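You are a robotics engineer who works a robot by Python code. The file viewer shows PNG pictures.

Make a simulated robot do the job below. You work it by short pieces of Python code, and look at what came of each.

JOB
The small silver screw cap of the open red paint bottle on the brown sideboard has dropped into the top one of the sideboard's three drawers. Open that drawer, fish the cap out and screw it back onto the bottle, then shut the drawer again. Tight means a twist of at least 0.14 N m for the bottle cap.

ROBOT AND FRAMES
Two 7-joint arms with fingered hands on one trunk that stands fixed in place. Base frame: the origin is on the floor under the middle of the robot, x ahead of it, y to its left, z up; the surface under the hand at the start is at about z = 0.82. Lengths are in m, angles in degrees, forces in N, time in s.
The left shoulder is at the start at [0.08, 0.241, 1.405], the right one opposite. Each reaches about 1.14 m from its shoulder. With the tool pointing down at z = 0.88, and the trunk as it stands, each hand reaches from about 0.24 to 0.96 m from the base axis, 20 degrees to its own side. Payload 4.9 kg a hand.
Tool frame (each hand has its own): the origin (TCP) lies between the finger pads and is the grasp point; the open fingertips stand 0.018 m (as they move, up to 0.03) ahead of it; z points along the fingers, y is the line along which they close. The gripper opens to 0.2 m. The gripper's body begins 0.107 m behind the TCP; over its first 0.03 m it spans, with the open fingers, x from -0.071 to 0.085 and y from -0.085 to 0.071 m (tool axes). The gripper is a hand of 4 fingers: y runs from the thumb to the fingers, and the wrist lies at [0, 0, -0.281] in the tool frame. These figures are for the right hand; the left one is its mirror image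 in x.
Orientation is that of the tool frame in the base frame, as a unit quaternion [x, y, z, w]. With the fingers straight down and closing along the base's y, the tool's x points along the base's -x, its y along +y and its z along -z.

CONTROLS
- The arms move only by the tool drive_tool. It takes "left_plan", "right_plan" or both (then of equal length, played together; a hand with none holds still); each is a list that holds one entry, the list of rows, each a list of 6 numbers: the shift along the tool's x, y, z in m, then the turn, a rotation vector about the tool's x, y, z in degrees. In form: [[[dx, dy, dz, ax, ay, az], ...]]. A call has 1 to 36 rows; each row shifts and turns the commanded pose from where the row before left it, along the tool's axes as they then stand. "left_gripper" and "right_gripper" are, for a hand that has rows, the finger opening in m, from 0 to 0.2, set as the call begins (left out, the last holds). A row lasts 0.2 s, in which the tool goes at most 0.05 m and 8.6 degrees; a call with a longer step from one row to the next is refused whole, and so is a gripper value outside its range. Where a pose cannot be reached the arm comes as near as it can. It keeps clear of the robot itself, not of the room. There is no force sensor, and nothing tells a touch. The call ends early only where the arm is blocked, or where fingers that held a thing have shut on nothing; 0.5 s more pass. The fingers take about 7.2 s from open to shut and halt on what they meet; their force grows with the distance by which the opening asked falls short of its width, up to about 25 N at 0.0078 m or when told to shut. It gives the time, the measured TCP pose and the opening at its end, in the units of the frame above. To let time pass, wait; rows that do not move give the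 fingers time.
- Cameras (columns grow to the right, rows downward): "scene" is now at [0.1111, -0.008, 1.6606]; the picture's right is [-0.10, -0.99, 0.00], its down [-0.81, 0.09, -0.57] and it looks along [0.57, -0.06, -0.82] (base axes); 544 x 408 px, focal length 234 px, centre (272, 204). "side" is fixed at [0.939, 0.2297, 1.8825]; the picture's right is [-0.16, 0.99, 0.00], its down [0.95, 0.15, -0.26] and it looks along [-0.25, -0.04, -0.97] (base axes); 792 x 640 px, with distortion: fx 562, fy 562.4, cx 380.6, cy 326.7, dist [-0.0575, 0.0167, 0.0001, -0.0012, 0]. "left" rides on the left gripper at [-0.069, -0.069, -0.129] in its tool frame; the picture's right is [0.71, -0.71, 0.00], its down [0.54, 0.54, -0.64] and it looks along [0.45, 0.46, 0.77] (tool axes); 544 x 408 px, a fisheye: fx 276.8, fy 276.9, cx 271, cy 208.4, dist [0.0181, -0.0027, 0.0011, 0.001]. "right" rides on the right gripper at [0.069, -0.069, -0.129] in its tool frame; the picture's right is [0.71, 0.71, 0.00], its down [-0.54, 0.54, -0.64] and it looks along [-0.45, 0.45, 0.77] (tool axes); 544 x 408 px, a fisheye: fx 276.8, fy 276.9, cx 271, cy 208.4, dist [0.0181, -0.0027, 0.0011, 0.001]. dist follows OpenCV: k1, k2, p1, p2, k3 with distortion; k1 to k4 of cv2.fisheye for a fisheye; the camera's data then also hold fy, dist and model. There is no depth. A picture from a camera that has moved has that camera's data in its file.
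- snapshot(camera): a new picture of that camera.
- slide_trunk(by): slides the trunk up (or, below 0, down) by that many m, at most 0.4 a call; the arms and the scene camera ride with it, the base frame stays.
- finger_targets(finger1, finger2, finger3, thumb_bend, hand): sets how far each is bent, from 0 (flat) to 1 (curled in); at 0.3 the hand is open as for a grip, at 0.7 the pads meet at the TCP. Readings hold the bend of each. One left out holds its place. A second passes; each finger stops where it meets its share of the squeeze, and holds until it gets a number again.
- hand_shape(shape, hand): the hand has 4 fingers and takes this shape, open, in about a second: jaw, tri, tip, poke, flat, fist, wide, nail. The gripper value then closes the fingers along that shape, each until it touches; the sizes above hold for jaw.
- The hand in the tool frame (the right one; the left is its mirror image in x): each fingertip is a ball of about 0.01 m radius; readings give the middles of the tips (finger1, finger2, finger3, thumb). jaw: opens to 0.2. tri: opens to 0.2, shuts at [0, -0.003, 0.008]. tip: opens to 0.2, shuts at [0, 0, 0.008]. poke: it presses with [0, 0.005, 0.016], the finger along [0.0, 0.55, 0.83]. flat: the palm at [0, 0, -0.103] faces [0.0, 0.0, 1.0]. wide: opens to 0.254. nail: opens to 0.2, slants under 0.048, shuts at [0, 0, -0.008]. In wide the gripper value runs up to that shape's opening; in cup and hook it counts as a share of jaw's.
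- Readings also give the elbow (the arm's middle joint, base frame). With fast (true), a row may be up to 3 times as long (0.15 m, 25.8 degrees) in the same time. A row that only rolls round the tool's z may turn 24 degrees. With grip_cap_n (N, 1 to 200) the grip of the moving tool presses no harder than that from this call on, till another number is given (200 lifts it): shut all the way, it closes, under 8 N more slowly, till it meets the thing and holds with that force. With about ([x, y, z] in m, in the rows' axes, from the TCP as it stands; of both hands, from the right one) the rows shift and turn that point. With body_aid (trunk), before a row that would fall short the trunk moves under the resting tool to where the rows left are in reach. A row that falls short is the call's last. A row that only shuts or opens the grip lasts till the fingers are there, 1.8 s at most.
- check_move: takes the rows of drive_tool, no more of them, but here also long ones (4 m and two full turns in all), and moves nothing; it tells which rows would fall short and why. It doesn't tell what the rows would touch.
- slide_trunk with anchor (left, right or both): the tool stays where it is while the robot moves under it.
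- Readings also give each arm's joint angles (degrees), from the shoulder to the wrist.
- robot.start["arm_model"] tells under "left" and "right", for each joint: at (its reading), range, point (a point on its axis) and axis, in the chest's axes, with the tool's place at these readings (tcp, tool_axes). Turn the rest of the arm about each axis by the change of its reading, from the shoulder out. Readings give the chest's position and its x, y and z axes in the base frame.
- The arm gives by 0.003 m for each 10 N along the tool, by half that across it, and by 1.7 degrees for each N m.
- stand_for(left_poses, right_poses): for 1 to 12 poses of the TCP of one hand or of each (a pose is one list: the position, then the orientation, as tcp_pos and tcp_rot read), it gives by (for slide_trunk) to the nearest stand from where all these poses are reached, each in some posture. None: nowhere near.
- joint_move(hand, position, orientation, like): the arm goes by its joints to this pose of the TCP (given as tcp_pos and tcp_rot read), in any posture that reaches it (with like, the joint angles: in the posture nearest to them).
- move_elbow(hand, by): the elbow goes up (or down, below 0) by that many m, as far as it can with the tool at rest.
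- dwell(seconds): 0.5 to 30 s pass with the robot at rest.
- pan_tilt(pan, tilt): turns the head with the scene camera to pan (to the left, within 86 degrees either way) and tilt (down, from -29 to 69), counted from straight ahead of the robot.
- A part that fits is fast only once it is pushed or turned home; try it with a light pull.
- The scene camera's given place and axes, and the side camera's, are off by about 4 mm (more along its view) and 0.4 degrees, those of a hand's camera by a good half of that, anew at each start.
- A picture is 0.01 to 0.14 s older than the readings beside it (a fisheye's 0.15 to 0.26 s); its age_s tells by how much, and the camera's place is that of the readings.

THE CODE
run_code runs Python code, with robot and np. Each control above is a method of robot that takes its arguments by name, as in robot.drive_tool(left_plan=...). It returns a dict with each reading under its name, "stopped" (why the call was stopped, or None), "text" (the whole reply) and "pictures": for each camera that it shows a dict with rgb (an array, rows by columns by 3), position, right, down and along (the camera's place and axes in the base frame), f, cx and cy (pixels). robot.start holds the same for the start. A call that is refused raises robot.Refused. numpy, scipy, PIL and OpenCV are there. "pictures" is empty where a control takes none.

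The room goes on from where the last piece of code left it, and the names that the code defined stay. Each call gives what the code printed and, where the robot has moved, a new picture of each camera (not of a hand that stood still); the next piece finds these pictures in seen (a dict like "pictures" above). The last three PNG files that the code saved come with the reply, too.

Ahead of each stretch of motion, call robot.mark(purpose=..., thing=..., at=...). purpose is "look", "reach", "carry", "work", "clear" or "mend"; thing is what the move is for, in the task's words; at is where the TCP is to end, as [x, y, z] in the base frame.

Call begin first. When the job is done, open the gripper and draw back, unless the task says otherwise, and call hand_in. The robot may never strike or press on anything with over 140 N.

Request:
begin()

```text
The code runs in /workdir/runs/start0.
time: 0.0
left_tcp_pos: [0.4586, 0.579, 1.17]
left_tcp_rot: [0.0, 1.0, 0.001, -0.001]
left_gripper_width: 0.1997
left_shape: jaw
left_bend: [0.3, 0.3, 0.3, 0.3]
left_fingertips: [[-0.1104, -0.0005, 0.0084], [-0.0003, 0.1101, 0.0073], [0.1101, -0.0004, 0.0074], [-0.0006, -0.1095, 0.0081]]
left_joint angles: [-12.6, 82.3, 78.3, 119.5, -88.8, -104.0, -16.0]
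left_elbow: [0.5217, 0.1805, 1.3568]
right_tcp_pos: [0.7103, -0.2443, 1.1263]
right_tcp_rot: [0.0, 1.0, 0.0, -0.001]
right_gripper_width: 0.1998
right_shape: jaw
right_bend: [0.3, 0.3, 0.3, 0.3]
right_fingertips: [[0.1085, 0.001, 0.0089], [0.0003, 0.1086, 0.0075], [-0.1089, 0.0002, 0.0076], [0.0002, -0.1107, 0.0077]]
right_joint angles: [42.1, 67.0, -65.8, 98.7, 68.4, -115.5, -43.4]
right_elbow: [0.416, -0.4962, 1.2446]
trunk travel left (down, up): [-0.423, 0.417]
chest position: [0.006, -0.0, 1.4058]
chest axes: [[1.0, 0.0, -0.005], [0.0, 1.0, 0.0002], [0.005, -0.0002, 1.0]]
head pan, tilt: [-6.0, 54.7]
at 0 s; pictures: scene, right, left, side
```

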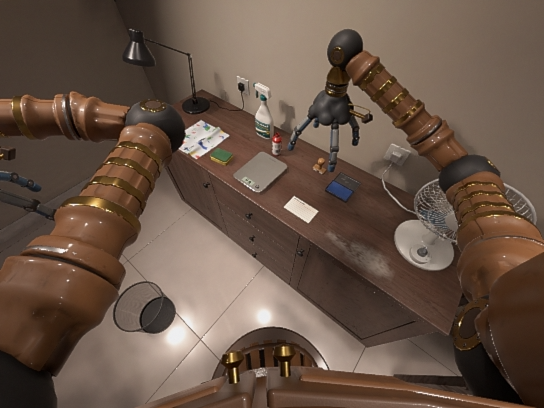

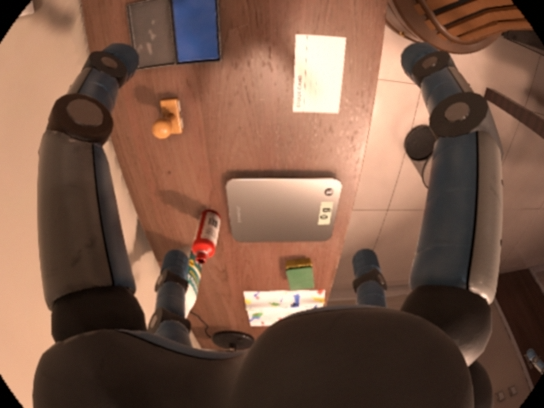

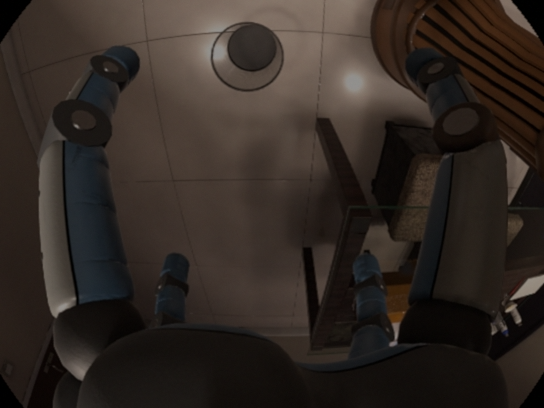

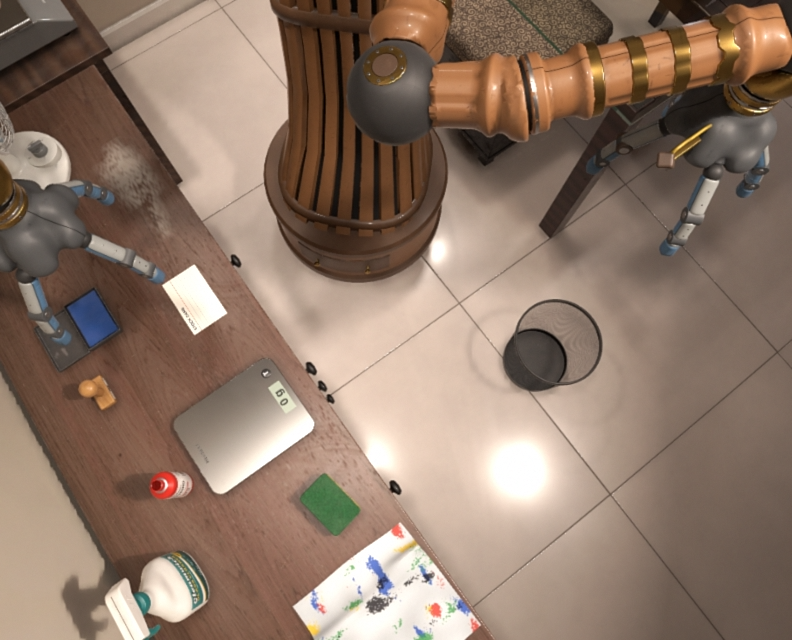

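```python
import cv2, json
from PIL import Image
from scipy.spatial.transform import Rotation as Rot
S=robot.start
print(S.keys())
for k,p in S['pictures'].items():
    print(k,{a:(b if a!='rgb' else b.shape) for a,b in p.items()})
print(json.dumps(S['arm_model'],default=lambda o:np.array(o).tolist()))
def crop(p,x0,y0,x1,y1,s,name):
    im=Image.fromarray(p['rgb'][y0:y1,x0:x1]).resize(((x1-x0)*s,(y1-y0)*s),Image.BICUBIC); im.save(name)
P0=S['pictures']
crop(P0['scene'],160,80,360,300,5,'a.png')
crop(P0['side'],130,330,430,560,4,'b.png')
```

```text
dict_keys(['stopped', 'text', 'time', 'left_tcp_pos', 'left_tcp_rot', 'left_gripper_width', 'left_shape', 'left_bend', 'left_fingertips', 'left_joint angles', 'left_elbow', 'right_tcp_pos', 'right_tcp_rot', 'right_gripper_width', 'right_shape', 'right_bend', 'right_fingertips', 'right_joint angles', 'right_elbow', 'trunk travel left (down, up)', 'chest position', 'chest axes', 'head pan, tilt', 'pictures', 'arm_model'])
scene {'position': array([ 0.1111, -0.008 ,  1.6606]), 'right': array([-1.047e-01, -9.945e-01,  3.000e-04]), 'down': array([-0.8146,  0.0856, -0.5737]), 'along': array([ 0.5705, -0.0603, -0.8191]), 'f': 234.0, 'cx': 272.0, 'cy': 204.0, 'age_s': 0.115, 'rgb': (408, 544, 3)}
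right {'position': array([ 0.6407, -0.3129,  1.2566]), 'right': array([-7.059e-01,  7.083e-01, -2.000e-04]), 'down': array([0.5427, 0.5411, 0.6424]), 'along': array([ 0.4551,  0.4534, -0.7664]), 'f': 276.8, 'cx': 271.0, 'cy': 208.4, 'fy': 276.9, 'dist': array([ 0.0181, -0.0027,  0.0011,  0.001 ]), 'model': 'fisheye', 'age_s': 0.164, 'rgb': (408, 544, 3)}
left {'position': array([0.5288, 0.5103, 1.2978]), 'right': array([-0.7086, -0.7057,  0.0016]), 'down': array([-0.5399,  0.5437,  0.6425]), 'along': array([-0.4544,  0.4544, -0.7662]), 'f': 276.8, 'cx': 271.0, 'cy': 208.4, 'fy': 276.9, 'dist': array([ 0.0181, -0.0027,  0.0011,  0.001 ]), 'model': 'fisheye', 'age_s': 0.201, 'rgb': (408, 544, 3)}
side {'position': array([0.939 , 0.2297, 1.8825]), 'right': array([-0.1562,  0.9877,  0.    ]), 'down': array([ 0.9547,  0.151 , -0.2566]), 'along': array([-0.2535, -0.0401, -0.9665]), 'f': 562.0, 'cx': 380.6, 'cy': 326.7, 'fy': 562.4, 'dist': array([-0.0575,  0.0167,  0.0001, -0.0012,  0.    ]), 'model': 'radial', 'age_s': 0.113, 'rgb': (640, 792, 3)}
{"left": {"at": [-12.65, 82.34, 78.32, 119.52, -88.77, -103.97, -15.96], "range": [[-107.0, 107.0], [-66.0, 124.0], [-147.0, 147.0], [2.0, 147.0], [-164.0, 164.0], [-115.0, 115.0], [-172.0, 172.0]], "point": [[0.0724, 0.2413, 0.1108], [0.0729, 0.2412, 0.0005], [0.2028, 0.2121, -0.0167], [0.5156, 0.1835, -0.0486], [0.5199, 0.3183, -0.0175], [0.4446, 0.5803, 0.0495], [0.4453, 0.5803, -0.0205]], "axis": [[-0.005, 0.0002, 1.0], [-0.219, -0.9757, -0.0009], [-0.9677, 0.217, 0.1283], [0.0781, -0.2259, 0.971], [0.2682, -0.9333, -0.2387], [0.9616, 0.2742, 0.0085], [-0.0089, 0.0003, 1.0]], "slides": [false, false, false, false, false, false, false], "tcp": [0.4471, 0.5802, -0.2312], "tool_axes": [[-1.0, 0.0008, -0.0089], [0.0008, 1.0, -0.0003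], [0.0089, -0.0003, -1.0]]}, "right": {"at": [42.05, 66.97, -65.79, 98.74, 68.37, -115.51, -43.35], "range": [[-107.0, 107.0], [-66.0, 124.0], [-147.0, 147.0], [2.0, 147.0], [-164.0, 164.0], [-115.0, 115.0], [-172.0, 172.0]], "point": [[0.0724, -0.2406, 0.1109], [0.0729, -0.2406, 0.0006], [0.1649, -0.3234, -0.0514], [0.4095, -0.4928, -0.157], [0.5235, -0.4276, -0.113], [0.6962, -0.2432, 0.0092], [0.6969, -0.2433, -0.0608]], "axis": [[0.005, -0.0002, -1.0], [-0.6698, -0.7425, -0.0032], [0.6853, -0.6165, -0.3877], [-0.0139, -0.5433, 0.8394], [0.6155, 0.6569, 0.4354], [0.7274, -0.6862, 0.0071], [0.0088, -0.0011, -1.0]], "slides": [false, false, false, false, false, false, false], "tcp": [0.6987, -0.2435, -0.2715], "tool_axes": [[-1.0, -0.0003, -0.0088], [-0.0003, 1.0, -0.0011], [0.0088, -0.0011, -1.0]]}}
at 0 s; pictures: a.png, b.png
```

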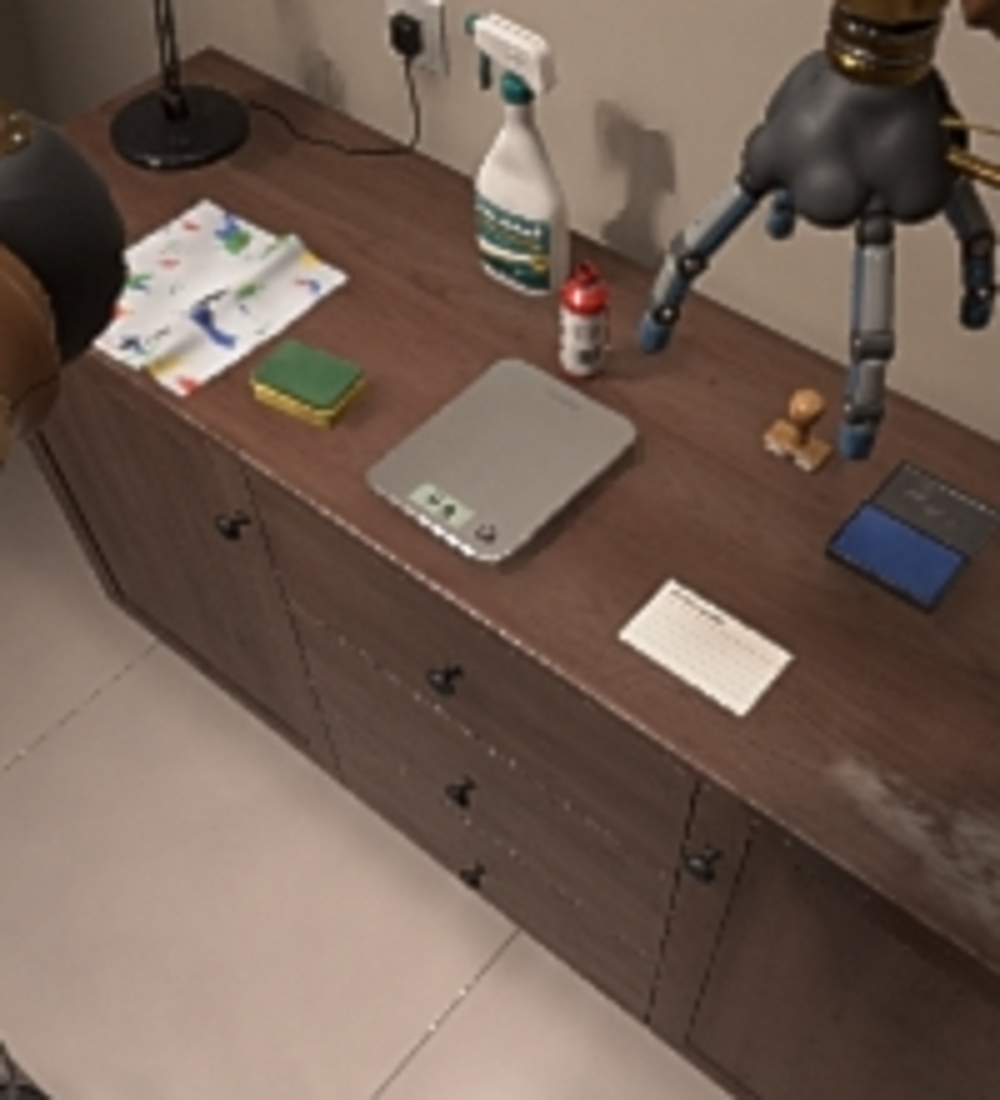

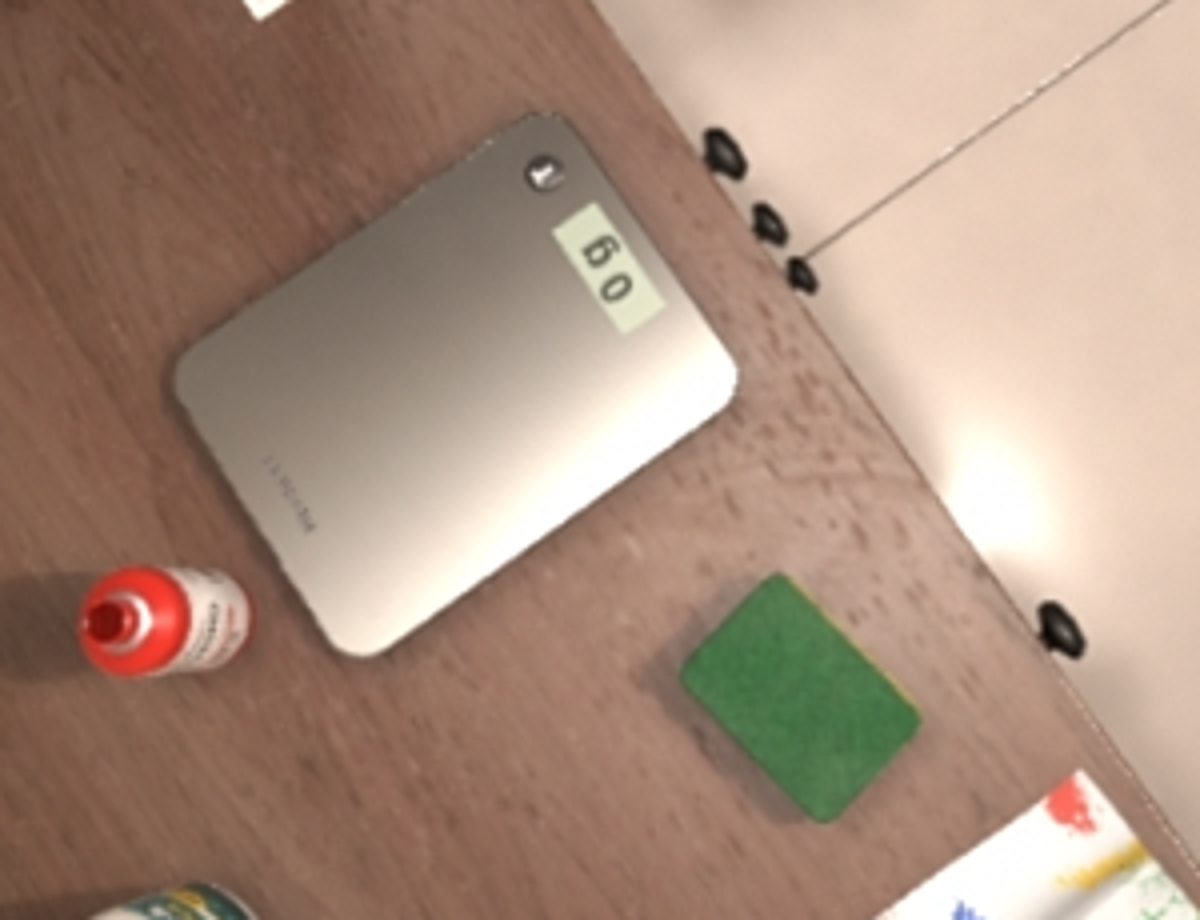

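```python
np.set_printoptions(precision=4,suppress=True,linewidth=160)
def Kof(p): return np.array([[p['f'],0,p['cx']],[0,p.get('fy',p['f']),p['cy']],[0,0,1.]])
def Rc(p): return np.stack([p['right'],p['down'],p['along']],1)
def ray(p,u,v):
    pt=np.array([[[u,v]]],float)
    m=p.get('model')
    if m=='fisheye': n=cv2.fisheye.undistortPoints(pt,Kof(p),np.array(p['dist'],float))[0,0]
    elif m=='radial': n=cv2.undistortPoints(pt,Kof(p),np.array(p['dist'],float))[0,0]
    else: n=np.array([(u-p['cx'])/p['f'],(v-p['cy'])/p['f']])
    d=Rc(p)@np.array([n[0],n[1],1.]); return np.array(p['position'],float),d/np.linalg.norm(d)
def proj(p,X):
    X=np.atleast_2d(np.array(X,float)); c=(X-p['position'])@Rc(p)
    m=p.get('model')
    if m=='fisheye':
        r=np.hypot(c[:,0],c[:,1]); th=np.arctan2(r,c[:,2]); k=p['dist']
        td=th*(1+k[0]*th**2+k[1]*th**4+k[2]*th**6+k[3]*th**8)
        o=np.stack([p['f']*td*c[:,0]/r+p['cx'],p['fy']*td*c[:,1]/r+p['cy']],1)
    elif m=='radial': o=cv2.projectPoints(c,np.zeros(3),np.zeros(3),Kof(p),np.array(p['dist'],float))[0][:,0]
    else: o=np.stack([p['f']*c[:,0]/c[:,2]+p['cx'],p['f']*c[:,1]/c[:,2]+p['cy']],1)
    return o
def onz(p,u,v,z):
    o,d=ray(p,u,v); return o+d*(z-o[2])/d[2]
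def tri(*obs):
    A=np.zeros((3,3));b=np.zeros(3);rs=[]
    for p,u,v in obs:
        o,d=ray(p,u,v);M=np.eye(3)-np.outer(d,d);A+=M;b+=M@o;rs.append((o,M))
    X=np.linalg.solve(A,b); return X,[round(float(np.linalg.norm(M@(X-o))),4) for o,M in rs]
def crop(p,x0,y0,x1,y1,s,name,pts=None,gain=1.0):
    a=p['rgb'][y0:y1,x0:x1].astype(float)
    if gain!=1: a=255*(a/255)**(1/gain)
    im=np.array(Image.fromarray(a.astype(np.uint8)).resize(((x1-x0)*s,(y1-y0)*s),Image.BICUBIC))
    if pts is not None:
        for u,v in pts: cv2.circle(im,(int((u-x0+.5)*s),int((v-y0+.5)*s)),2,(0,255,0),-1)
    Image.fromarray(im).save(name)
sc,sd,rc=P0['scene'],P0['side'],P0['right']
A=lambda x,y:(sc,160+x/5-.5,80+y/5-.5)
B=lambda x,y:(sd,130+x/4-.5,330+y/4-.5)
print('knob1',tri(A(442,682),B(726,153)))
print('knob2',tri(A(458,795),B(770,223)))
print('knob3',tri(A(470,877),B(803,275)))
print('knobL',tri(A(230,528),B(1062,629)))
print('bottle top',tri(A(586,270),B(104,620)))
print('scale btn',tri(A(485,532),B(544,173),(rc,328.5,191.5)))
print('card',tri(A(619,636),(sd,226.5,313),(rc,338.5,112.5)), tri(A(742,715),(sd,193,265),(rc,346,37)),tri(A(794,657),(sd,163,286),(rc,295.5,34.5)),tri(A(672,579),(sd,195.5,333.5),(rc,293,111)))
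crop(rc,170,190,250,290,10,'a.png')
crop(sd,140,455,210,515,14,'b.png')
crop(sc,260,120,295,165,20,'c.png')
```

```text
knob1 (array([0.7376, 0.0451, 0.6766]), [0.0008, 0.0008])
knob2 (array([0.7372, 0.0458, 0.4313]), [0.0023, 0.0023])
knob3 (array([0.7384, 0.0469, 0.1882]), [0.0028, 0.0028])
knobL (array([0.9564, 0.264 , 0.6801]), [0.0013, 0.0013])
bottle top (array([ 1.0116, -0.1267,  0.9463]), [0.0015, 0.0015])
scale btn (array([ 0.787 , -0.0127,  0.837 ]), [0.0052, 0.0016, 0.0049])
card (array([ 0.677 , -0.1195,  0.8167]), [0.0028, 0.0026, 0.0043]) (array([ 0.5874, -0.2106,  0.8177]), [0.0022, 0.0037, 0.005]) (array([ 0.6411, -0.2641,  0.8144]), [0.0022, 0.0028, 0.0035]) (array([ 0.7302, -0.1732,  0.8189]), [0.0036, 0.0021, 0.004])
at 0 s; pictures: a.png, b.png, c.png
```

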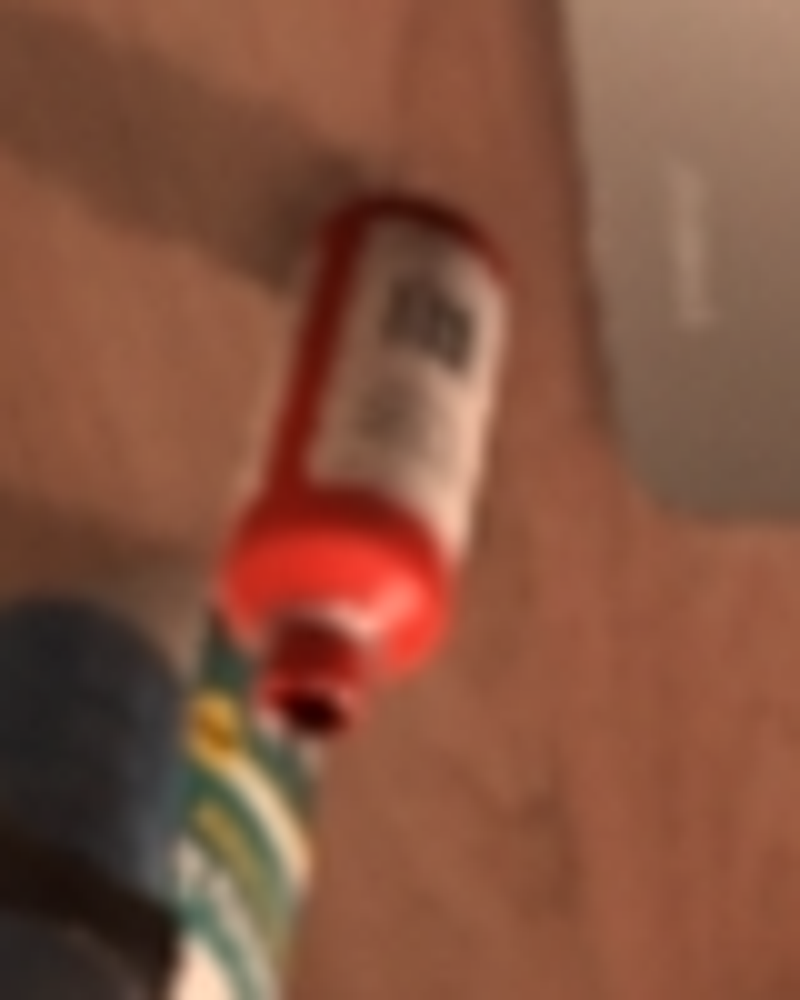

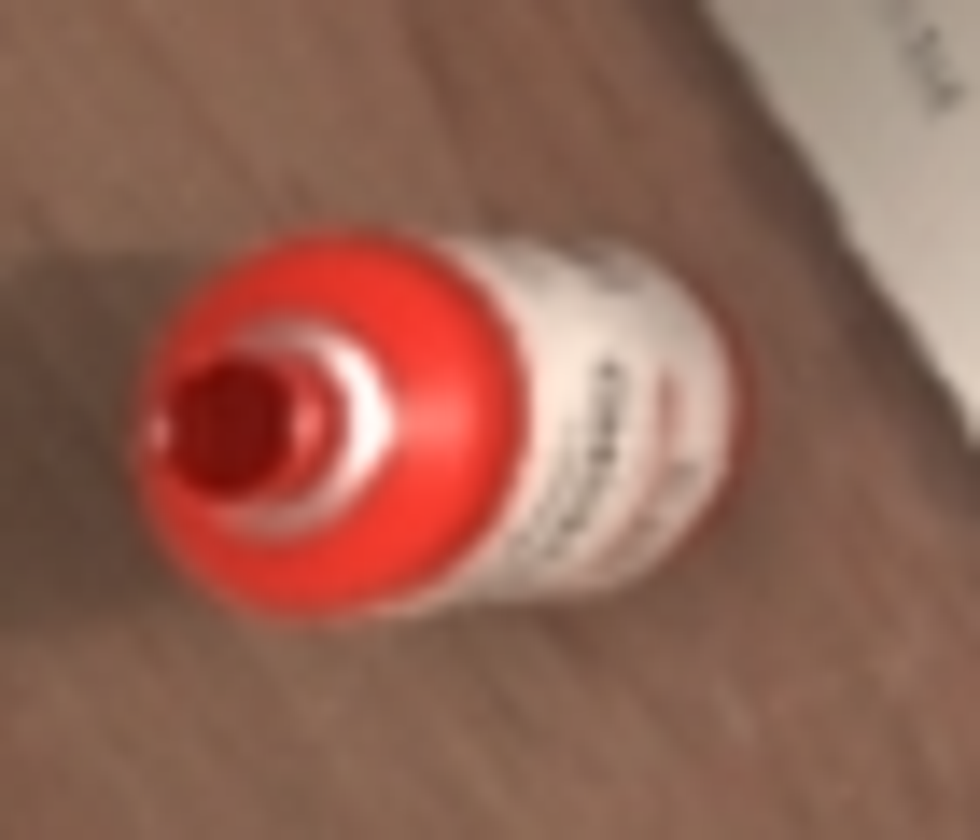

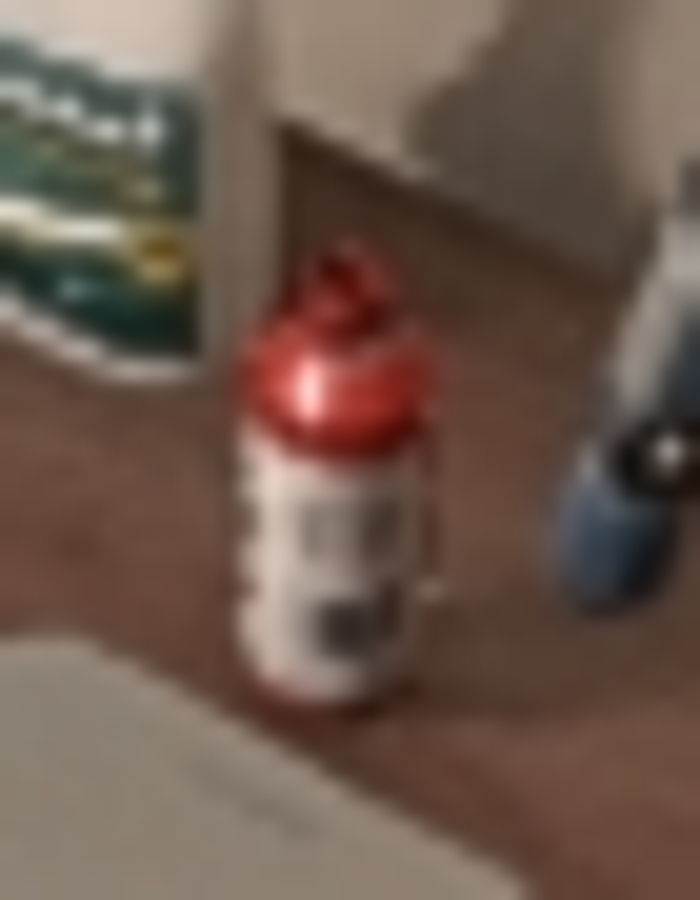

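```python
# front edge of the top
for (u,v) in [(204,221),(277,330),(335,403),(429,547),(490,634)]:
    X=onz(sd,u,v,0.82); print(X,(X[0]+X[1])/2**.5,(-X[0]+X[1])/2**.5)
U=np.array([1,1,0])/2**.5; N=np.array([-1,1,0])/2**.5; Z=np.array([0,0,1.])
def W(u,n,z): return U*u+N*n+Z*z
def un(X): return np.array([X@U,X@N,X[2]])
def rect(p,fn,a0,a1,b0,b1,res,name=None,grid=0.1,gain=1.):
    a=np.arange(a0,a1,res*np.sign(a1-a0)); b=np.arange(b0,b1,res*np.sign(b1-b0))
    AA,BB=np.meshgrid(a,b); X=fn(AA.reshape(-1,1),BB.reshape(-1,1))
    uv=proj(p,X).astype(np.float32).reshape(len(b),len(a),2)
    im=cv2.remap(p['rgb'],uv[...,0],uv[...,1],cv2.INTER_CUBIC)
    im=(255*(im/255.)**(1/gain)).astype(np.uint8)
    if grid:
        for g in np.arange(np.ceil(min(a0,a1)/grid)*grid,max(a0,a1),grid):
            i=int(round(abs(g-a0)/res)); cv2.line(im,(i,0),(i,12),(0,255,0),1); cv2.putText(im,'%.2f'%g,(i+2,22),0,0.4,(0,255,0))
            for h in np.arange(np.ceil(min(b0,b1)/grid)*grid,max(b0,b1),grid):
                j=int(round(abs(h-b0)/res)); cv2.circle(im,(i,j),1,(0,255,0),-1); cv2.putText(im,'%.2f'%h,(2,j+4),0,0.4,(0,255,0))
    if name: Image.fromarray(im).save(name)
    return im
rect(sd,lambda a,b:W(a,b,0.82),1.1,0.0,-1.05,-0.4,0.001,'a.png');
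rect(sc,lambda a,b:W(a,-0.513,b),1.1,0.0,0.9,0.0,0.001,'b.png',gain=1.6);
crop(sd,295,352,345,412,16,'c.png',gain=1.5)
print('mouth',tri((sd,140+228/14-.5,455+428/14-.5),(rc,170+313/10-.5,190+712/10-.5),(sc,260+345/20-.5,120+272/20-.5)))
```

```text
[ 0.4936 -0.2113  0.82  ] 0.19963496089145716 -0.4984620665083962
[ 0.6986 -0.0134  0.82  ] 0.48444605728172885 -0.5034585239212017
[0.8211 0.1238 0.82  ] 0.6681334616626726 -0.4930419203813051
[1.0487 0.3348 0.82  ] 0.9782913164851852 -0.5048247206029792
[1.1754 0.4598 0.82  ] 1.1562949383667205 -0.5060331844523495
mouth (array([ 1.0127, -0.1276,  0.9423]), [0.0014, 0.0042, 0.0039])
at 0 s; pictures: a.png, b.png, c.png
```

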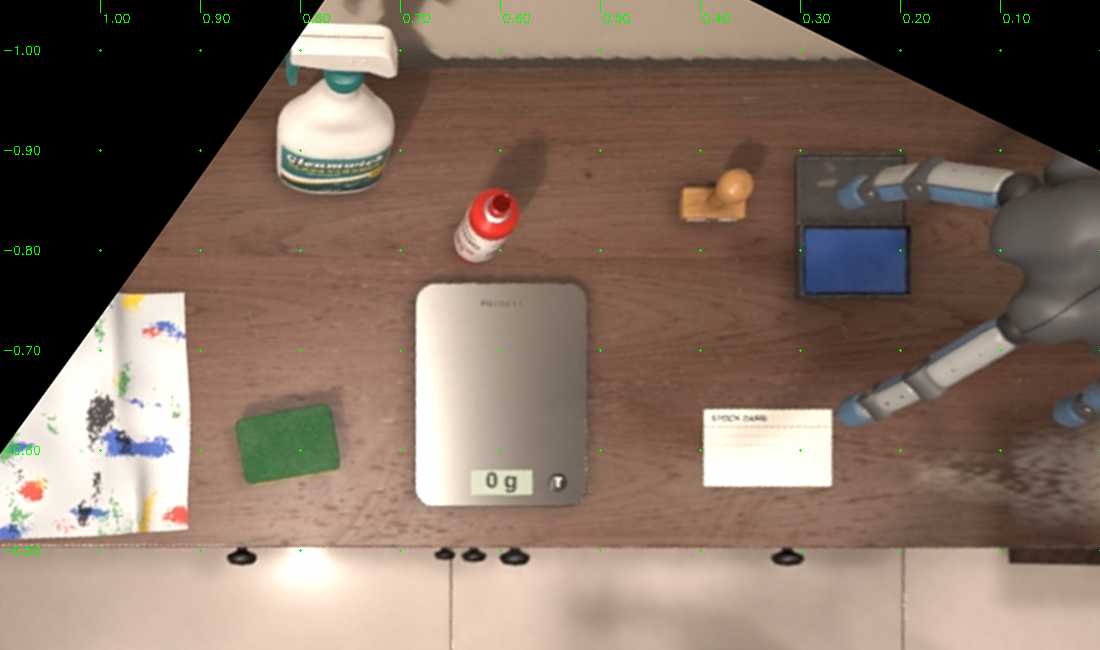

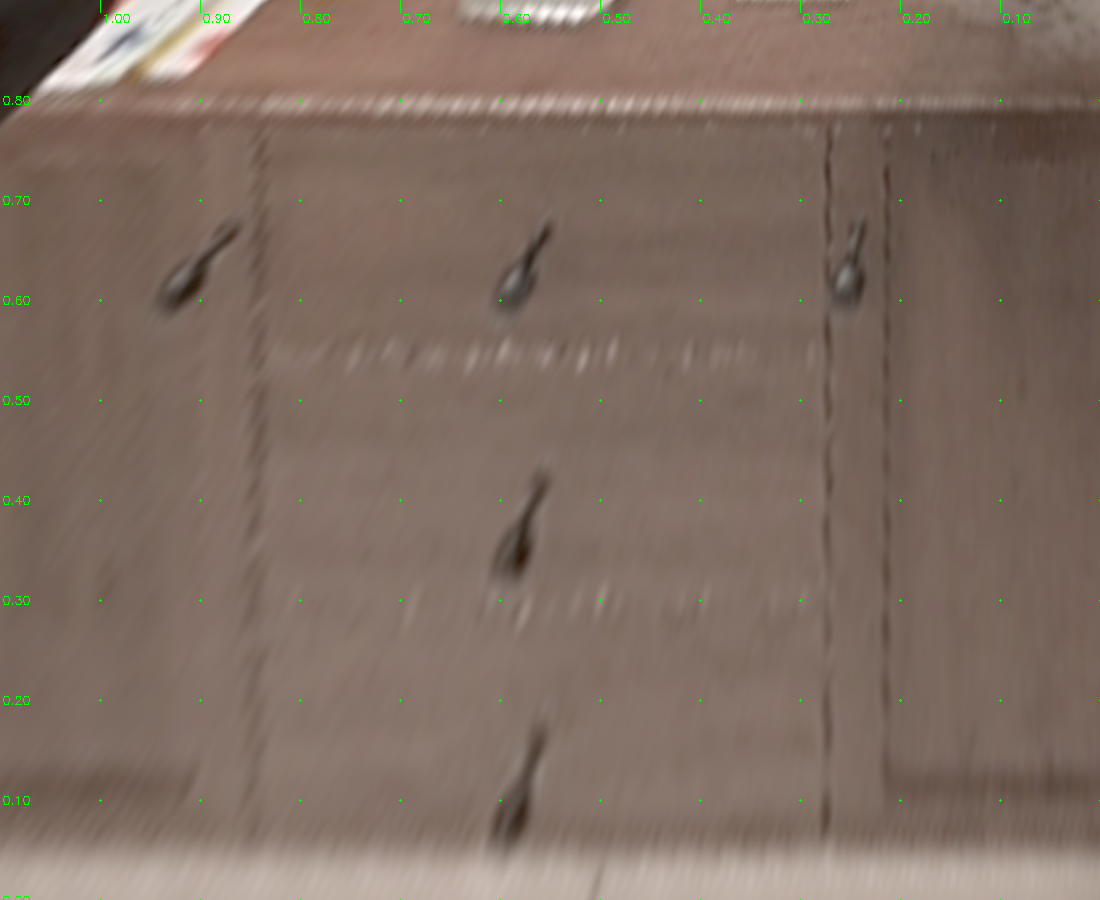

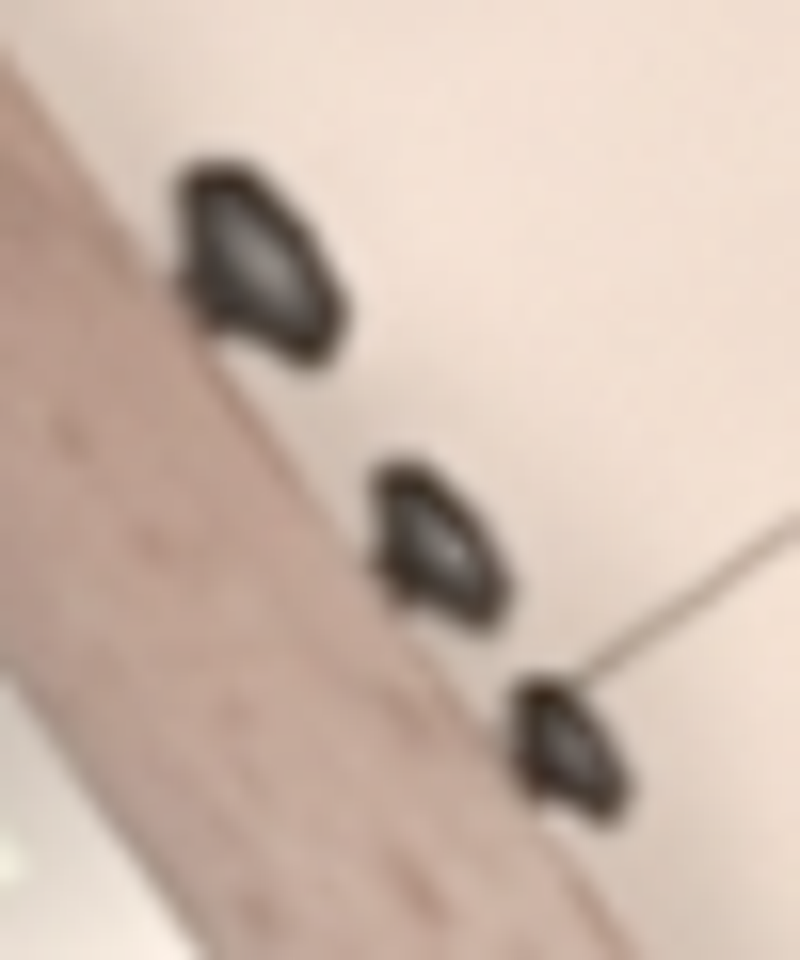

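```python
from scipy.optimize import least_squares
AM=S['arm_model']
def fk(hand,q,chest,cax=None):
    m=AM[hand]; R=np.eye(3); t=np.zeros(3); pts=[]
    for i in range(7):
        p=np.array(m['point'][i]); a=np.array(m['axis'][i]); pts.append(R@p+t)
        Ri=Rot.from_rotvec(a/np.linalg.norm(a)*np.radians(q[i]-m['at'][i])).as_matrix()
        t=R@(p-Ri@p)+t; R=R@Ri
    C=np.array(S['chest axes'] if cax is None else cax).T
    return C@(R@np.array(m['tcp'])+t)+chest, C@R@np.array(m['tool_axes']).T, np.array(pts)@C.T+chest
ch0=np.array(S['chest position'])
for h in ('left','right'):
    print(fk(h,S[h+'_joint angles'],ch0))
def ik(hand,p,R,q0,chest,w=0.0005):
    rg=np.array(AM[hand]['range']); q0=np.clip(q0,rg[:,0]+1e-3,rg[:,1]-1e-3)
    def f(q):
        a,b,_=fk(hand,q,chest)
        return np.r_[(a-p)*10,Rot.from_matrix(b@R.T).as_rotvec()*3,(q-q0)*w*0.1]
    r=least_squares(f,q0,bounds=(rg[:,0],rg[:,1])); return r.x,np.linalg.norm(r.fun[:6])/10
print('table leg',onz(sd,548,234,0),'basket',onz(sd,535,360,0))
lc=P0['left']
print(tri((sd,548,234),(lc,322,119)))
for z in (0.7,0.75,0.8): print(z,onz(lc,347,207,z))
def frame(z,xhint):
    z=np.array(z,float)/np.linalg.norm(z); x=np.array(xhint,float); x-=z*(x@z); x/=np.linalg.norm(x)
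    return np.stack([x,np.cross(z,x),z],1)
def Rz(a): return Rot.from_euler('z',a,degrees=True).as_matrix()
def camframe(hand,z,camdir):
    # tool frame with the hand camera on the side camdir
    F=frame(z,camdir); return F@Rz(135 if hand=='left' else 45)
def Q(R): return Rot.from_matrix(R).as_quat().tolist()
for h,c in (('left',[-1,-1,0]),('right',[1,-1,0])): print(camframe(h,-N,Z)@c)
```

```text
(array([0.4515, 0.5805, 1.1724]), array([[-1.    ,  0.0009,  0.0029],
       [ 0.0009,  1.    , -0.0003],
       [-0.0029, -0.0003, -1.    ]]), array([[0.079 , 0.2413, 1.5163],
       [0.0789, 0.2412, 1.406 ],
       [0.2087, 0.2122, 1.388 ],
       [0.5214, 0.1839, 1.3544],
       [0.5258, 0.3187, 1.3855],
       [0.4507, 0.5806, 1.4531],
       [0.451 , 0.5806, 1.3831]]))
(array([ 0.7035, -0.2441,  1.1308]), array([[-1.    , -0.    ,  0.0035],
       [-0.    ,  1.    , -0.0009],
       [-0.0035, -0.0009, -1.    ]]), array([[ 0.079 , -0.2406,  1.5163],
       [ 0.0789, -0.2406,  1.406 ],
       [ 0.1706, -0.3235,  1.3536],
       [ 0.4146, -0.4931,  1.2469],
       [ 0.5289, -0.4281,  1.2903],
       [ 0.7025, -0.2439,  1.4115],
       [ 0.7028, -0.244 ,  1.3415]]))
table leg [0.0039 0.701  0.    ] basket [0.4791 0.6932 0.    ]
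(array([0.009 , 0.6895, 0.0275]), [0.0094, 0.0094])
0.7 [0.0228 0.707  0.7   ]
0.75 [0.0652 0.6906 0.75  ]
0.8 [0.1075 0.6741 0.8   ]
[0.     0.     1.4142]
[-0.     -0.      1.4142]
at 0 s; pictures: none, as the robot has not moved
```

```python
knob=np.array([0.7376,0.0451,0.6766])
def postures(hand,p,R,chest,n=40,seed=0):
    rg=np.array(AM[hand]['range']); rs=np.random.RandomState(seed); out=[]
    for i in range(n):
        q,e=ik(hand,p,R,rs.uniform(rg[:,0],rg[:,1]),chest,w=0.0001)
        if e<0.002: out.append(q)
    return out
def margin(hand,q):
    rg=np.array(AM[hand]['range']); return np.min(np.minimum(q-rg[:,0],rg[:,1]-q))
Rk=camframe('left',-N,Z)
ch=ch0+[0,0,-0.15]
for q in sorted(postures('left',knob+N*0.10,Rk,ch),key=lambda q:q[0]):
    print(q.round(0),fk('left',q,ch)[2][3].round(2),round(margin('left',q)))
Rd=camframe('left',-Z,-N)
print(robot.stand_for(left_poses=[list(knob)+Q(Rk),list(knob+0.35*N)+Q(Rk),list(W(0.8,-0.45,0.58))+Q(Rd),list(W(0.46,-0.65,0.98))+Q(Rd)])['text'])
```

```text
[-107.  -44.   52.   82.   32.   32.  142.] [0.2  0.51 0.92] 0
[-103.  -41.   54.   82.   21.   30.  150.] [0.18 0.5  0.9 ] 4
[-102.  -40.   55.   82. -164.  -29.  -27.] [0.17 0.5  0.9 ] 0
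[ -86.  -26.   62.   82.  -34.   32. -172.] [0.1  0.42 0.84] 0
[ -56.   40.  125.   82.   47. -101.   16.] [0.26 0.03 0.9 ] 14
[-47.  -8.  49.  82. 108. -49.  28.] [0.08 0.29 0.81] 56
[ -46.   50.  132.   82.   31. -109.    6.] [0.33 0.03 0.95] 6
[-34.  -7.  39.  82. 105. -52.  29.] [0.08 0.27 0.81] 59
[ -27.   63.  147.   82.   -1. -114.  -17.] [0.43 0.09 1.02] 0
[ -15.   -5.   23.   82.  -79.   54. -151.] [0.08 0.26 0.81] 21
[  -8.   -5.   16.   82.  -79.   55. -150.] [0.08 0.25 0.81] 22
[  -7.   -5.   15.   82.  -80.   55. -150.] [0.08 0.25 0.81] 22
[  -5.   -5.   14.   82.  -80.   55. -150.] [0.08 0.25 0.81] 22
[ -1.  -5.  10.  82. 100. -56.  30.] [0.08 0.25 0.81] 59
[  3.  -5.   7.  82.  99. -56.  30.] [0.08 0.25 0.81] 59
[  5.  -5.   5.  82.  99. -56.  30.] [0.08 0.24 0.81] 59
[   6.   -5.    4.   82.  -81.   56. -150.] [0.08 0.24 0.81] 22
[ 27.  -5. -15.  82.  97. -58.  30.] [0.08 0.23 0.81] 57
[  34.   -5.  -20.   82.  -84.   59. -150.] [0.08 0.23 0.81] 22
[  46.   -6.  -31.   82.  -86.   60. -150.] [0.09 0.22 0.81] 22
[  48.   63. -147.   82.   81.   56.  119.] [0.35 0.51 1.02] 0
[  48.   63. -147.   82.  -99.  -56.  -61.] [0.35 0.51 1.02] 0
[  48.   63. -147.   82.   81.   56.  119.] [0.35 0.51 1.02] 0
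[  78.   40. -125.   82.   16.   29.  153.] [0.17 0.5  0.9 ] 19
[  78.   40. -125.   82. -164.  -29.  -27.] [0.17 0.5  0.9 ] 0
[  78.   40. -125.   82.   16.   29.  153.] [0.17 0.5  0.9 ] 19
[  86.   33. -121.   82.  -11.   29.  172.] [0.13 0.46 0.87] 0
[  94.   26. -118.   82.  -34.   32. -172.] [0.1  0.42 0.84] 0
[  94.   26. -118.   82.  -34.   32. -172.] [0.1  0.42 0.84] 0
by: None
at 0 s; pictures: scene, side
```

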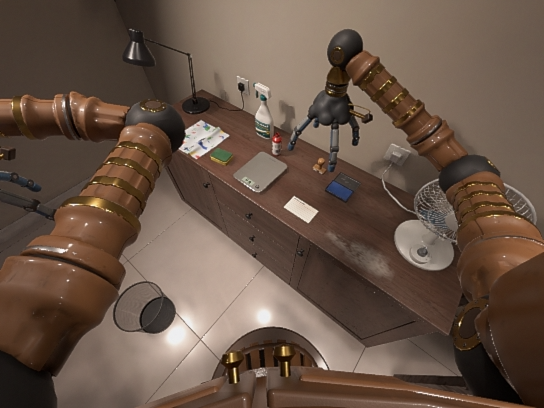

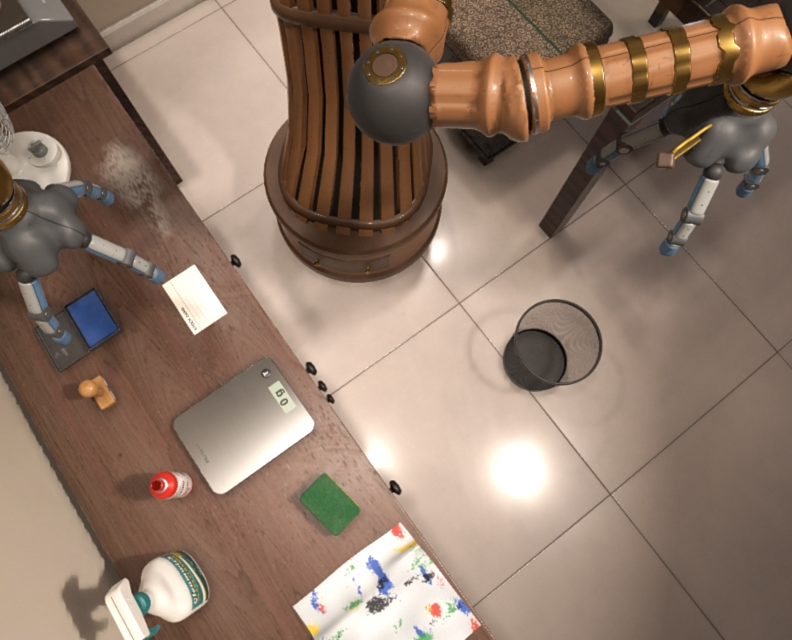

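```python
print('fan base',onz(sc,423,245,0.835),onz(sd,38,162,0.835))
fb=onz(sd,38,162,0.835)
pts=proj(sc,[fb+[0,0,dz] for dz in np.arange(0,0.5,0.05)])
crop(sc,380,130,544,300,6,'a.png',pts=pts,gain=1.3)
pts=proj(sd,[fb+[0,0,dz] for dz in np.arange(0,0.5,0.05)])
crop(sd,0,70,140,220,6,'b.png',pts=pts)
```

```text
fan base [ 0.4345 -0.6249  0.835 ] [ 0.4183 -0.5952  0.835 ]
at 0 s; pictures: a.png, b.png
```

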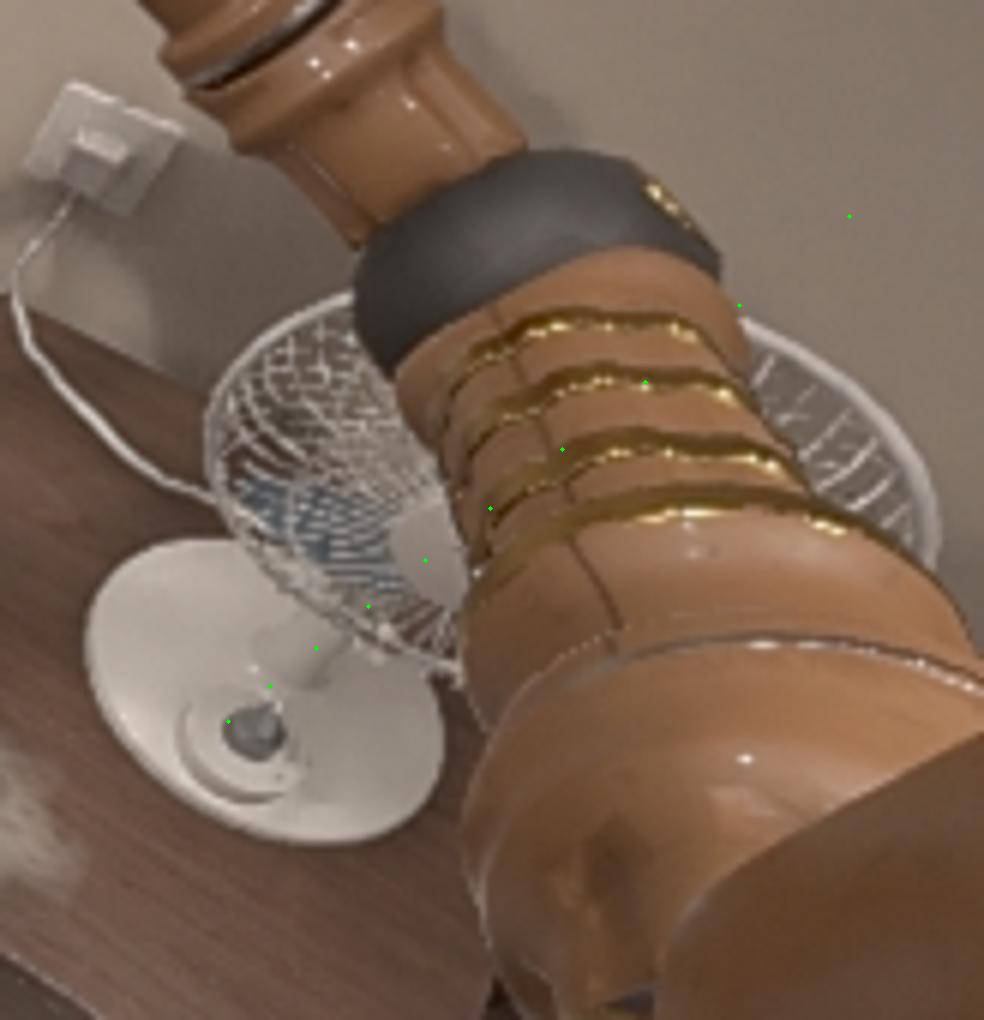

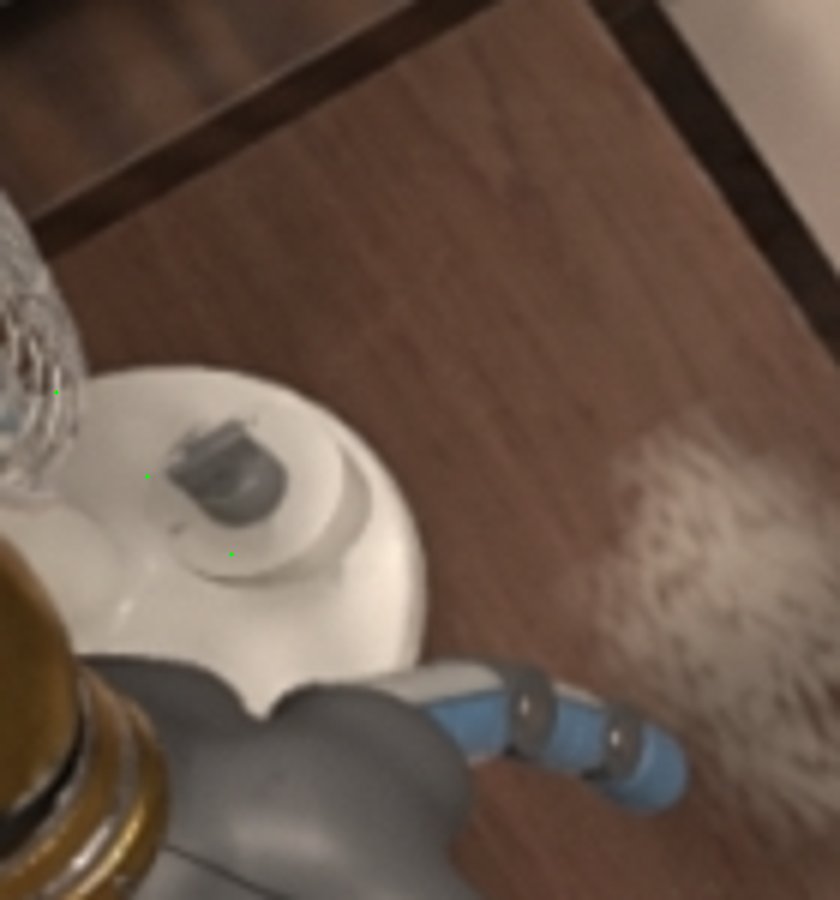

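```python
px=np.array([(350,295),(270,335),(210,420),(225,520),(300,605),(450,675),(750,320),(850,385),(920,470),(935,550)])/6+[379.5,129.5]
def ringres(x):
    c=x[:3]; nn=np.array([np.cos(x[3]),np.sin(x[3]),0]); r=[]
    for u,v in px:
        o,d=ray(sc,u,v); X=o+d*((c-o)@nn)/(d@nn); r.append(np.linalg.norm(X-c)-x[4])
    return np.r_[r,(c[:2]-([0.44,-0.635]+0.03*nn[:2]))*0.3]
r=least_squares(ringres,[0.42,-0.62,1.08,2.36,0.14]); print(r.x,r.fun)
fanc=r.x[:3]; fann=np.array([np.cos(r.x[3]),np.sin(r.x[3]),0]); fanr=r.x[4]
def fandist(X):
    d=X-fanc; a=abs(d@fann); rr=np.linalg.norm(d-(d@fann)*fann)
    return np.hypot(max(a-0.045,0),max(rr-fanr,0))
def armfan(pts):
    return min(fandist(pts[a]*(1-s)+pts[b]*s) for a,b in((1,3),(3,5)) for s in np.linspace(0,1,12))-0.06
bot=np.array([1.012,-0.127,0.82])
def dirv(az,t): az,t=np.radians([az,t]); return np.array([np.cos(az)*np.cos(t),np.sin(az)*np.cos(t),-np.sin(t)])
AZ=10
Rb=camframe('right',dirv(AZ,28),dirv(AZ-90,0))
pR=bot-0.17*dirv(AZ,0)+Z*(0.16+0.15)
qR,e=ik('right',pR,Rb,np.array([10,25,-15,100,20,-60,-45.]),ch0); print(qR,e)
q0=np.array(S['right_joint angles'])
for s in np.linspace(0,1,9):
    p,R,pts=fk('right',q0+(qR-q0)*s,ch0); print(p,R[:,2],pts[3],round(armfan(pts),3))
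ch=ch0+[0,0,-0.15]
q0=np.array(S['left_joint angles'])
for cd in (U,-U,Z):
    Rk=camframe('left',-N,cd); pL=knob+N*0.12
    qL,e=ik('left',pL,Rk,np.array([40,15,-60,82,-110,50,-60.]),ch); print(cd,qL,e)
    for s in np.linspace(0,1,7):
        p,R,pts=fk('left',q0+(qL-q0)*s,ch); print('  ',p,R[:,2],pts[3],pts[5])
```

```text
[ 0.4207 -0.6126  1.0815  2.3636  0.1376] [ 0.0003 -0.0004 -0.0015 -0.0004  0.0022 -0.0005  0.0023 -0.0003 -0.001  -0.0007  0.0006  0.0004]
[  28.8995   26.1608  -41.2461  113.3049    8.9555  -70.6007 -123.2865] 5.224583725819566e-07
[ 0.7035 -0.2441  1.1308] [ 0.0035 -0.0009 -1.    ] [ 0.4146 -0.4931  1.2469] 0.003
[ 0.7319 -0.2095  1.1184] [ 0.1393  0.0829 -0.9868] [ 0.4097 -0.4744  1.212 ] 0.004
[ 0.7586 -0.1797  1.1123] [ 0.2718  0.1562 -0.9496] [ 0.4018 -0.4545  1.1785] 0.019
[ 0.783  -0.1564  1.1112] [ 0.3987  0.2129 -0.8921] [ 0.3907 -0.4336  1.1466] 0.041
[ 0.8043 -0.1407  1.1137] [ 0.5175  0.2483 -0.819 ] [ 0.3764 -0.412   1.1165] 0.063
[ 0.8219 -0.1331  1.1181] [ 0.626   0.2597 -0.7354] [ 0.3591 -0.3902  1.0883] 0.088
[ 0.8349 -0.1337  1.123 ] [ 0.722   0.2464 -0.6466] [ 0.3386 -0.3682  1.0625] 0.113
[ 0.8426 -0.1419  1.1272] [ 0.8037  0.2099 -0.5569] [ 0.3153 -0.3466  1.0391] 0.137
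[ 0.8446 -0.1565  1.13  ] [ 0.8696  0.1533 -0.4695] [ 0.2892 -0.3256  1.0183] 0.16
[0.7071 0.7071 0.    ] [ 56.9222  -8.338  -36.6347  83.7952 -89.0063  65.1255 -59.2001] 2.211242721782362e-07
   [0.4515 0.5805 1.0224] [ 0.0029 -0.0003 -1.    ] [0.5214 0.1839 1.2044] [0.4507 0.5806 1.3031]
   [0.3726 0.8063 1.1625] [-0.3376  0.7029 -0.6261] [0.5    0.2694 1.1022] [0.4674 0.609  1.3382]
   [0.4254 0.8787 1.3416] [-0.3149  0.9398  0.1333] [0.44   0.3358 1.0062] [0.5138 0.6149 1.3041]
   [0.6157 0.8281 1.3556] [0.2079 0.7756 0.5961] [0.3511 0.3681 0.922 ] [0.5573 0.6104 1.1883]
   [0.7864 0.6883 1.1403] [0.799  0.3855 0.4616] [0.2487 0.3562 0.8564] [0.5621 0.5801 1.0108]
   [0.7951 0.4471 0.8413] [ 0.984  -0.1613  0.0758] [0.1524 0.298  0.8165] [0.5189 0.4924 0.8201]
   [0.6527 0.13   0.6766] [ 0.7071 -0.7071 -0.    ] [0.0822 0.2011 0.8087] [0.4543 0.3285 0.6766]
[-0.7071 -0.7071 -0.    ] [  80.7599   41.0676 -127.1923   83.8195 -163.7791  -30.0004 -117.2314] 7.714993320536292e-07
   [0.4515 0.5805 1.0224] [ 0.0029 -0.0003 -1.    ] [0.5214 0.1839 1.2044] [0.4507 0.5806 1.3031]
   [0.3434 0.7362 1.2852] [-0.3851  0.6125 -0.6904] [0.5172 0.2928 1.1723] [0.4515 0.5643 1.479 ]
   [0.33   0.6708 1.5532] [-0.7013  0.7096  0.068 ] [0.4855 0.385  1.1305] [0.5268 0.4716 1.5341]
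   [0.4888 0.4823 1.647 ] [-0.5439  0.3112  0.7794] [0.4294 0.4578 1.0771] [0.6414 0.3949 1.4282]
   [0.7124 0.315  1.4668] [ 0.0396 -0.2011  0.9788] [0.3506 0.5064 1.016 ] [0.7012 0.3715 1.192 ]
   [0.8009 0.2157 1.0801] [ 0.5846 -0.5404  0.6052] [0.2552 0.5241 0.9549] [0.6367 0.3674 0.9103]
   [0.6527 0.13   0.6766] [ 0.7071 -0.7071  0.    ] [0.1557 0.5074 0.9025] [0.4542 0.3284 0.6767]
[0. 0. 1.] [  57.0917   -8.3548  -36.7654   83.8098  -89.0475   65.1584 -149.1819] 8.64760002149445e-07
   [0.4515 0.5805 1.0224] [ 0.0029 -0.0003 -1.    ] [0.5214 0.1839 1.2044] [0.4507 0.5806 1.3031]
   [0.3724 0.8065 1.1627] [-0.338   0.703  -0.6258] [0.5    0.2696 1.1022] [0.4672 0.6091 1.3383]
   [0.4251 0.8788 1.342 ] [-0.3154  0.9395  0.1342] [0.4399 0.3361 1.0062] [0.5136 0.6151 1.3043]
   [0.6154 0.8283 1.3559] [0.2078 0.7751 0.5968] [0.3509 0.3684 0.922 ] [0.557  0.6107 1.1884]
   [0.7861 0.6886 1.1402] [0.7992 0.3854 0.4614] [0.2485 0.3565 0.8564] [0.5617 0.5804 1.0107]
   [0.7948 0.4473 0.841 ] [ 0.9841 -0.1612  0.0752] [0.1522 0.298  0.8165] [0.5186 0.4926 0.82  ]
   [0.6527 0.13   0.6766] [ 0.7071 -0.7071 -0.    ] [0.0823 0.2009 0.8087] [0.4543 0.3285 0.6767]
at 0 s; pictures: none, as the robot has not moved
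```

```python
def show(r,hands=('left','right')):
    global last
    last=r
    print('t',r['time'],'stopped',r['stopped'])
    for h in hands:
        print(h,np.array(r[h+'_tcp_pos']),'un',un(np.array(r[h+'_tcp_pos'])),'z',Rot.from_quat(r[h+'_tcp_rot']).as_matrix()[:,2],'w',r[h+'_gripper_width'],'\n   q',r[h+'_joint angles'],'elbow',r[h+'_elbow'])
robot.mark(purpose='reach',thing='red paint bottle',at=pR.tolist())
r=robot.joint_move(hand='right',position=pR.tolist(),orientation=Q(Rb),like=qR.tolist()); show(r)
el=np.array(r['right_elbow']); print('fan gap after sinking',fandist(el-0.15*Z)-0.06)
if r['stopped'] is None and fandist(el-0.15*Z)-0.06>0.08 and el@N>-0.45:
    robot.mark(purpose='reach',thing='knob of the top drawer',at=(np.array(r['left_tcp_pos'])-0.15*Z).tolist())
    r=robot.slide_trunk(by=-0.15); show(r); print(r['chest position'])
```

```text
t 2.4 stopped None
left [0.4582 0.5805 1.1687] un [0.7345 0.0865 1.1687] z [-0.002  0.002 -1.   ] w 0.1997 
   q [-12.7, 82.3, 78.3, 119.4, -88.8, -104.0, -15.8] elbow [0.5262, 0.1821, 1.353]
right [ 0.8452 -0.1548  1.1289] un [ 0.4882 -0.7071  1.1289] z [ 0.8693  0.1564 -0.469 ] w 0.1998 
   q [52.6, 63.4, -90.1, 114.3, 15.6, -61.1, -76.7] elbow [0.3539, -0.533, 1.2057]
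fan gap after sinking -0.0015395951205471187
at 2 s; pictures: scene, right, side
```

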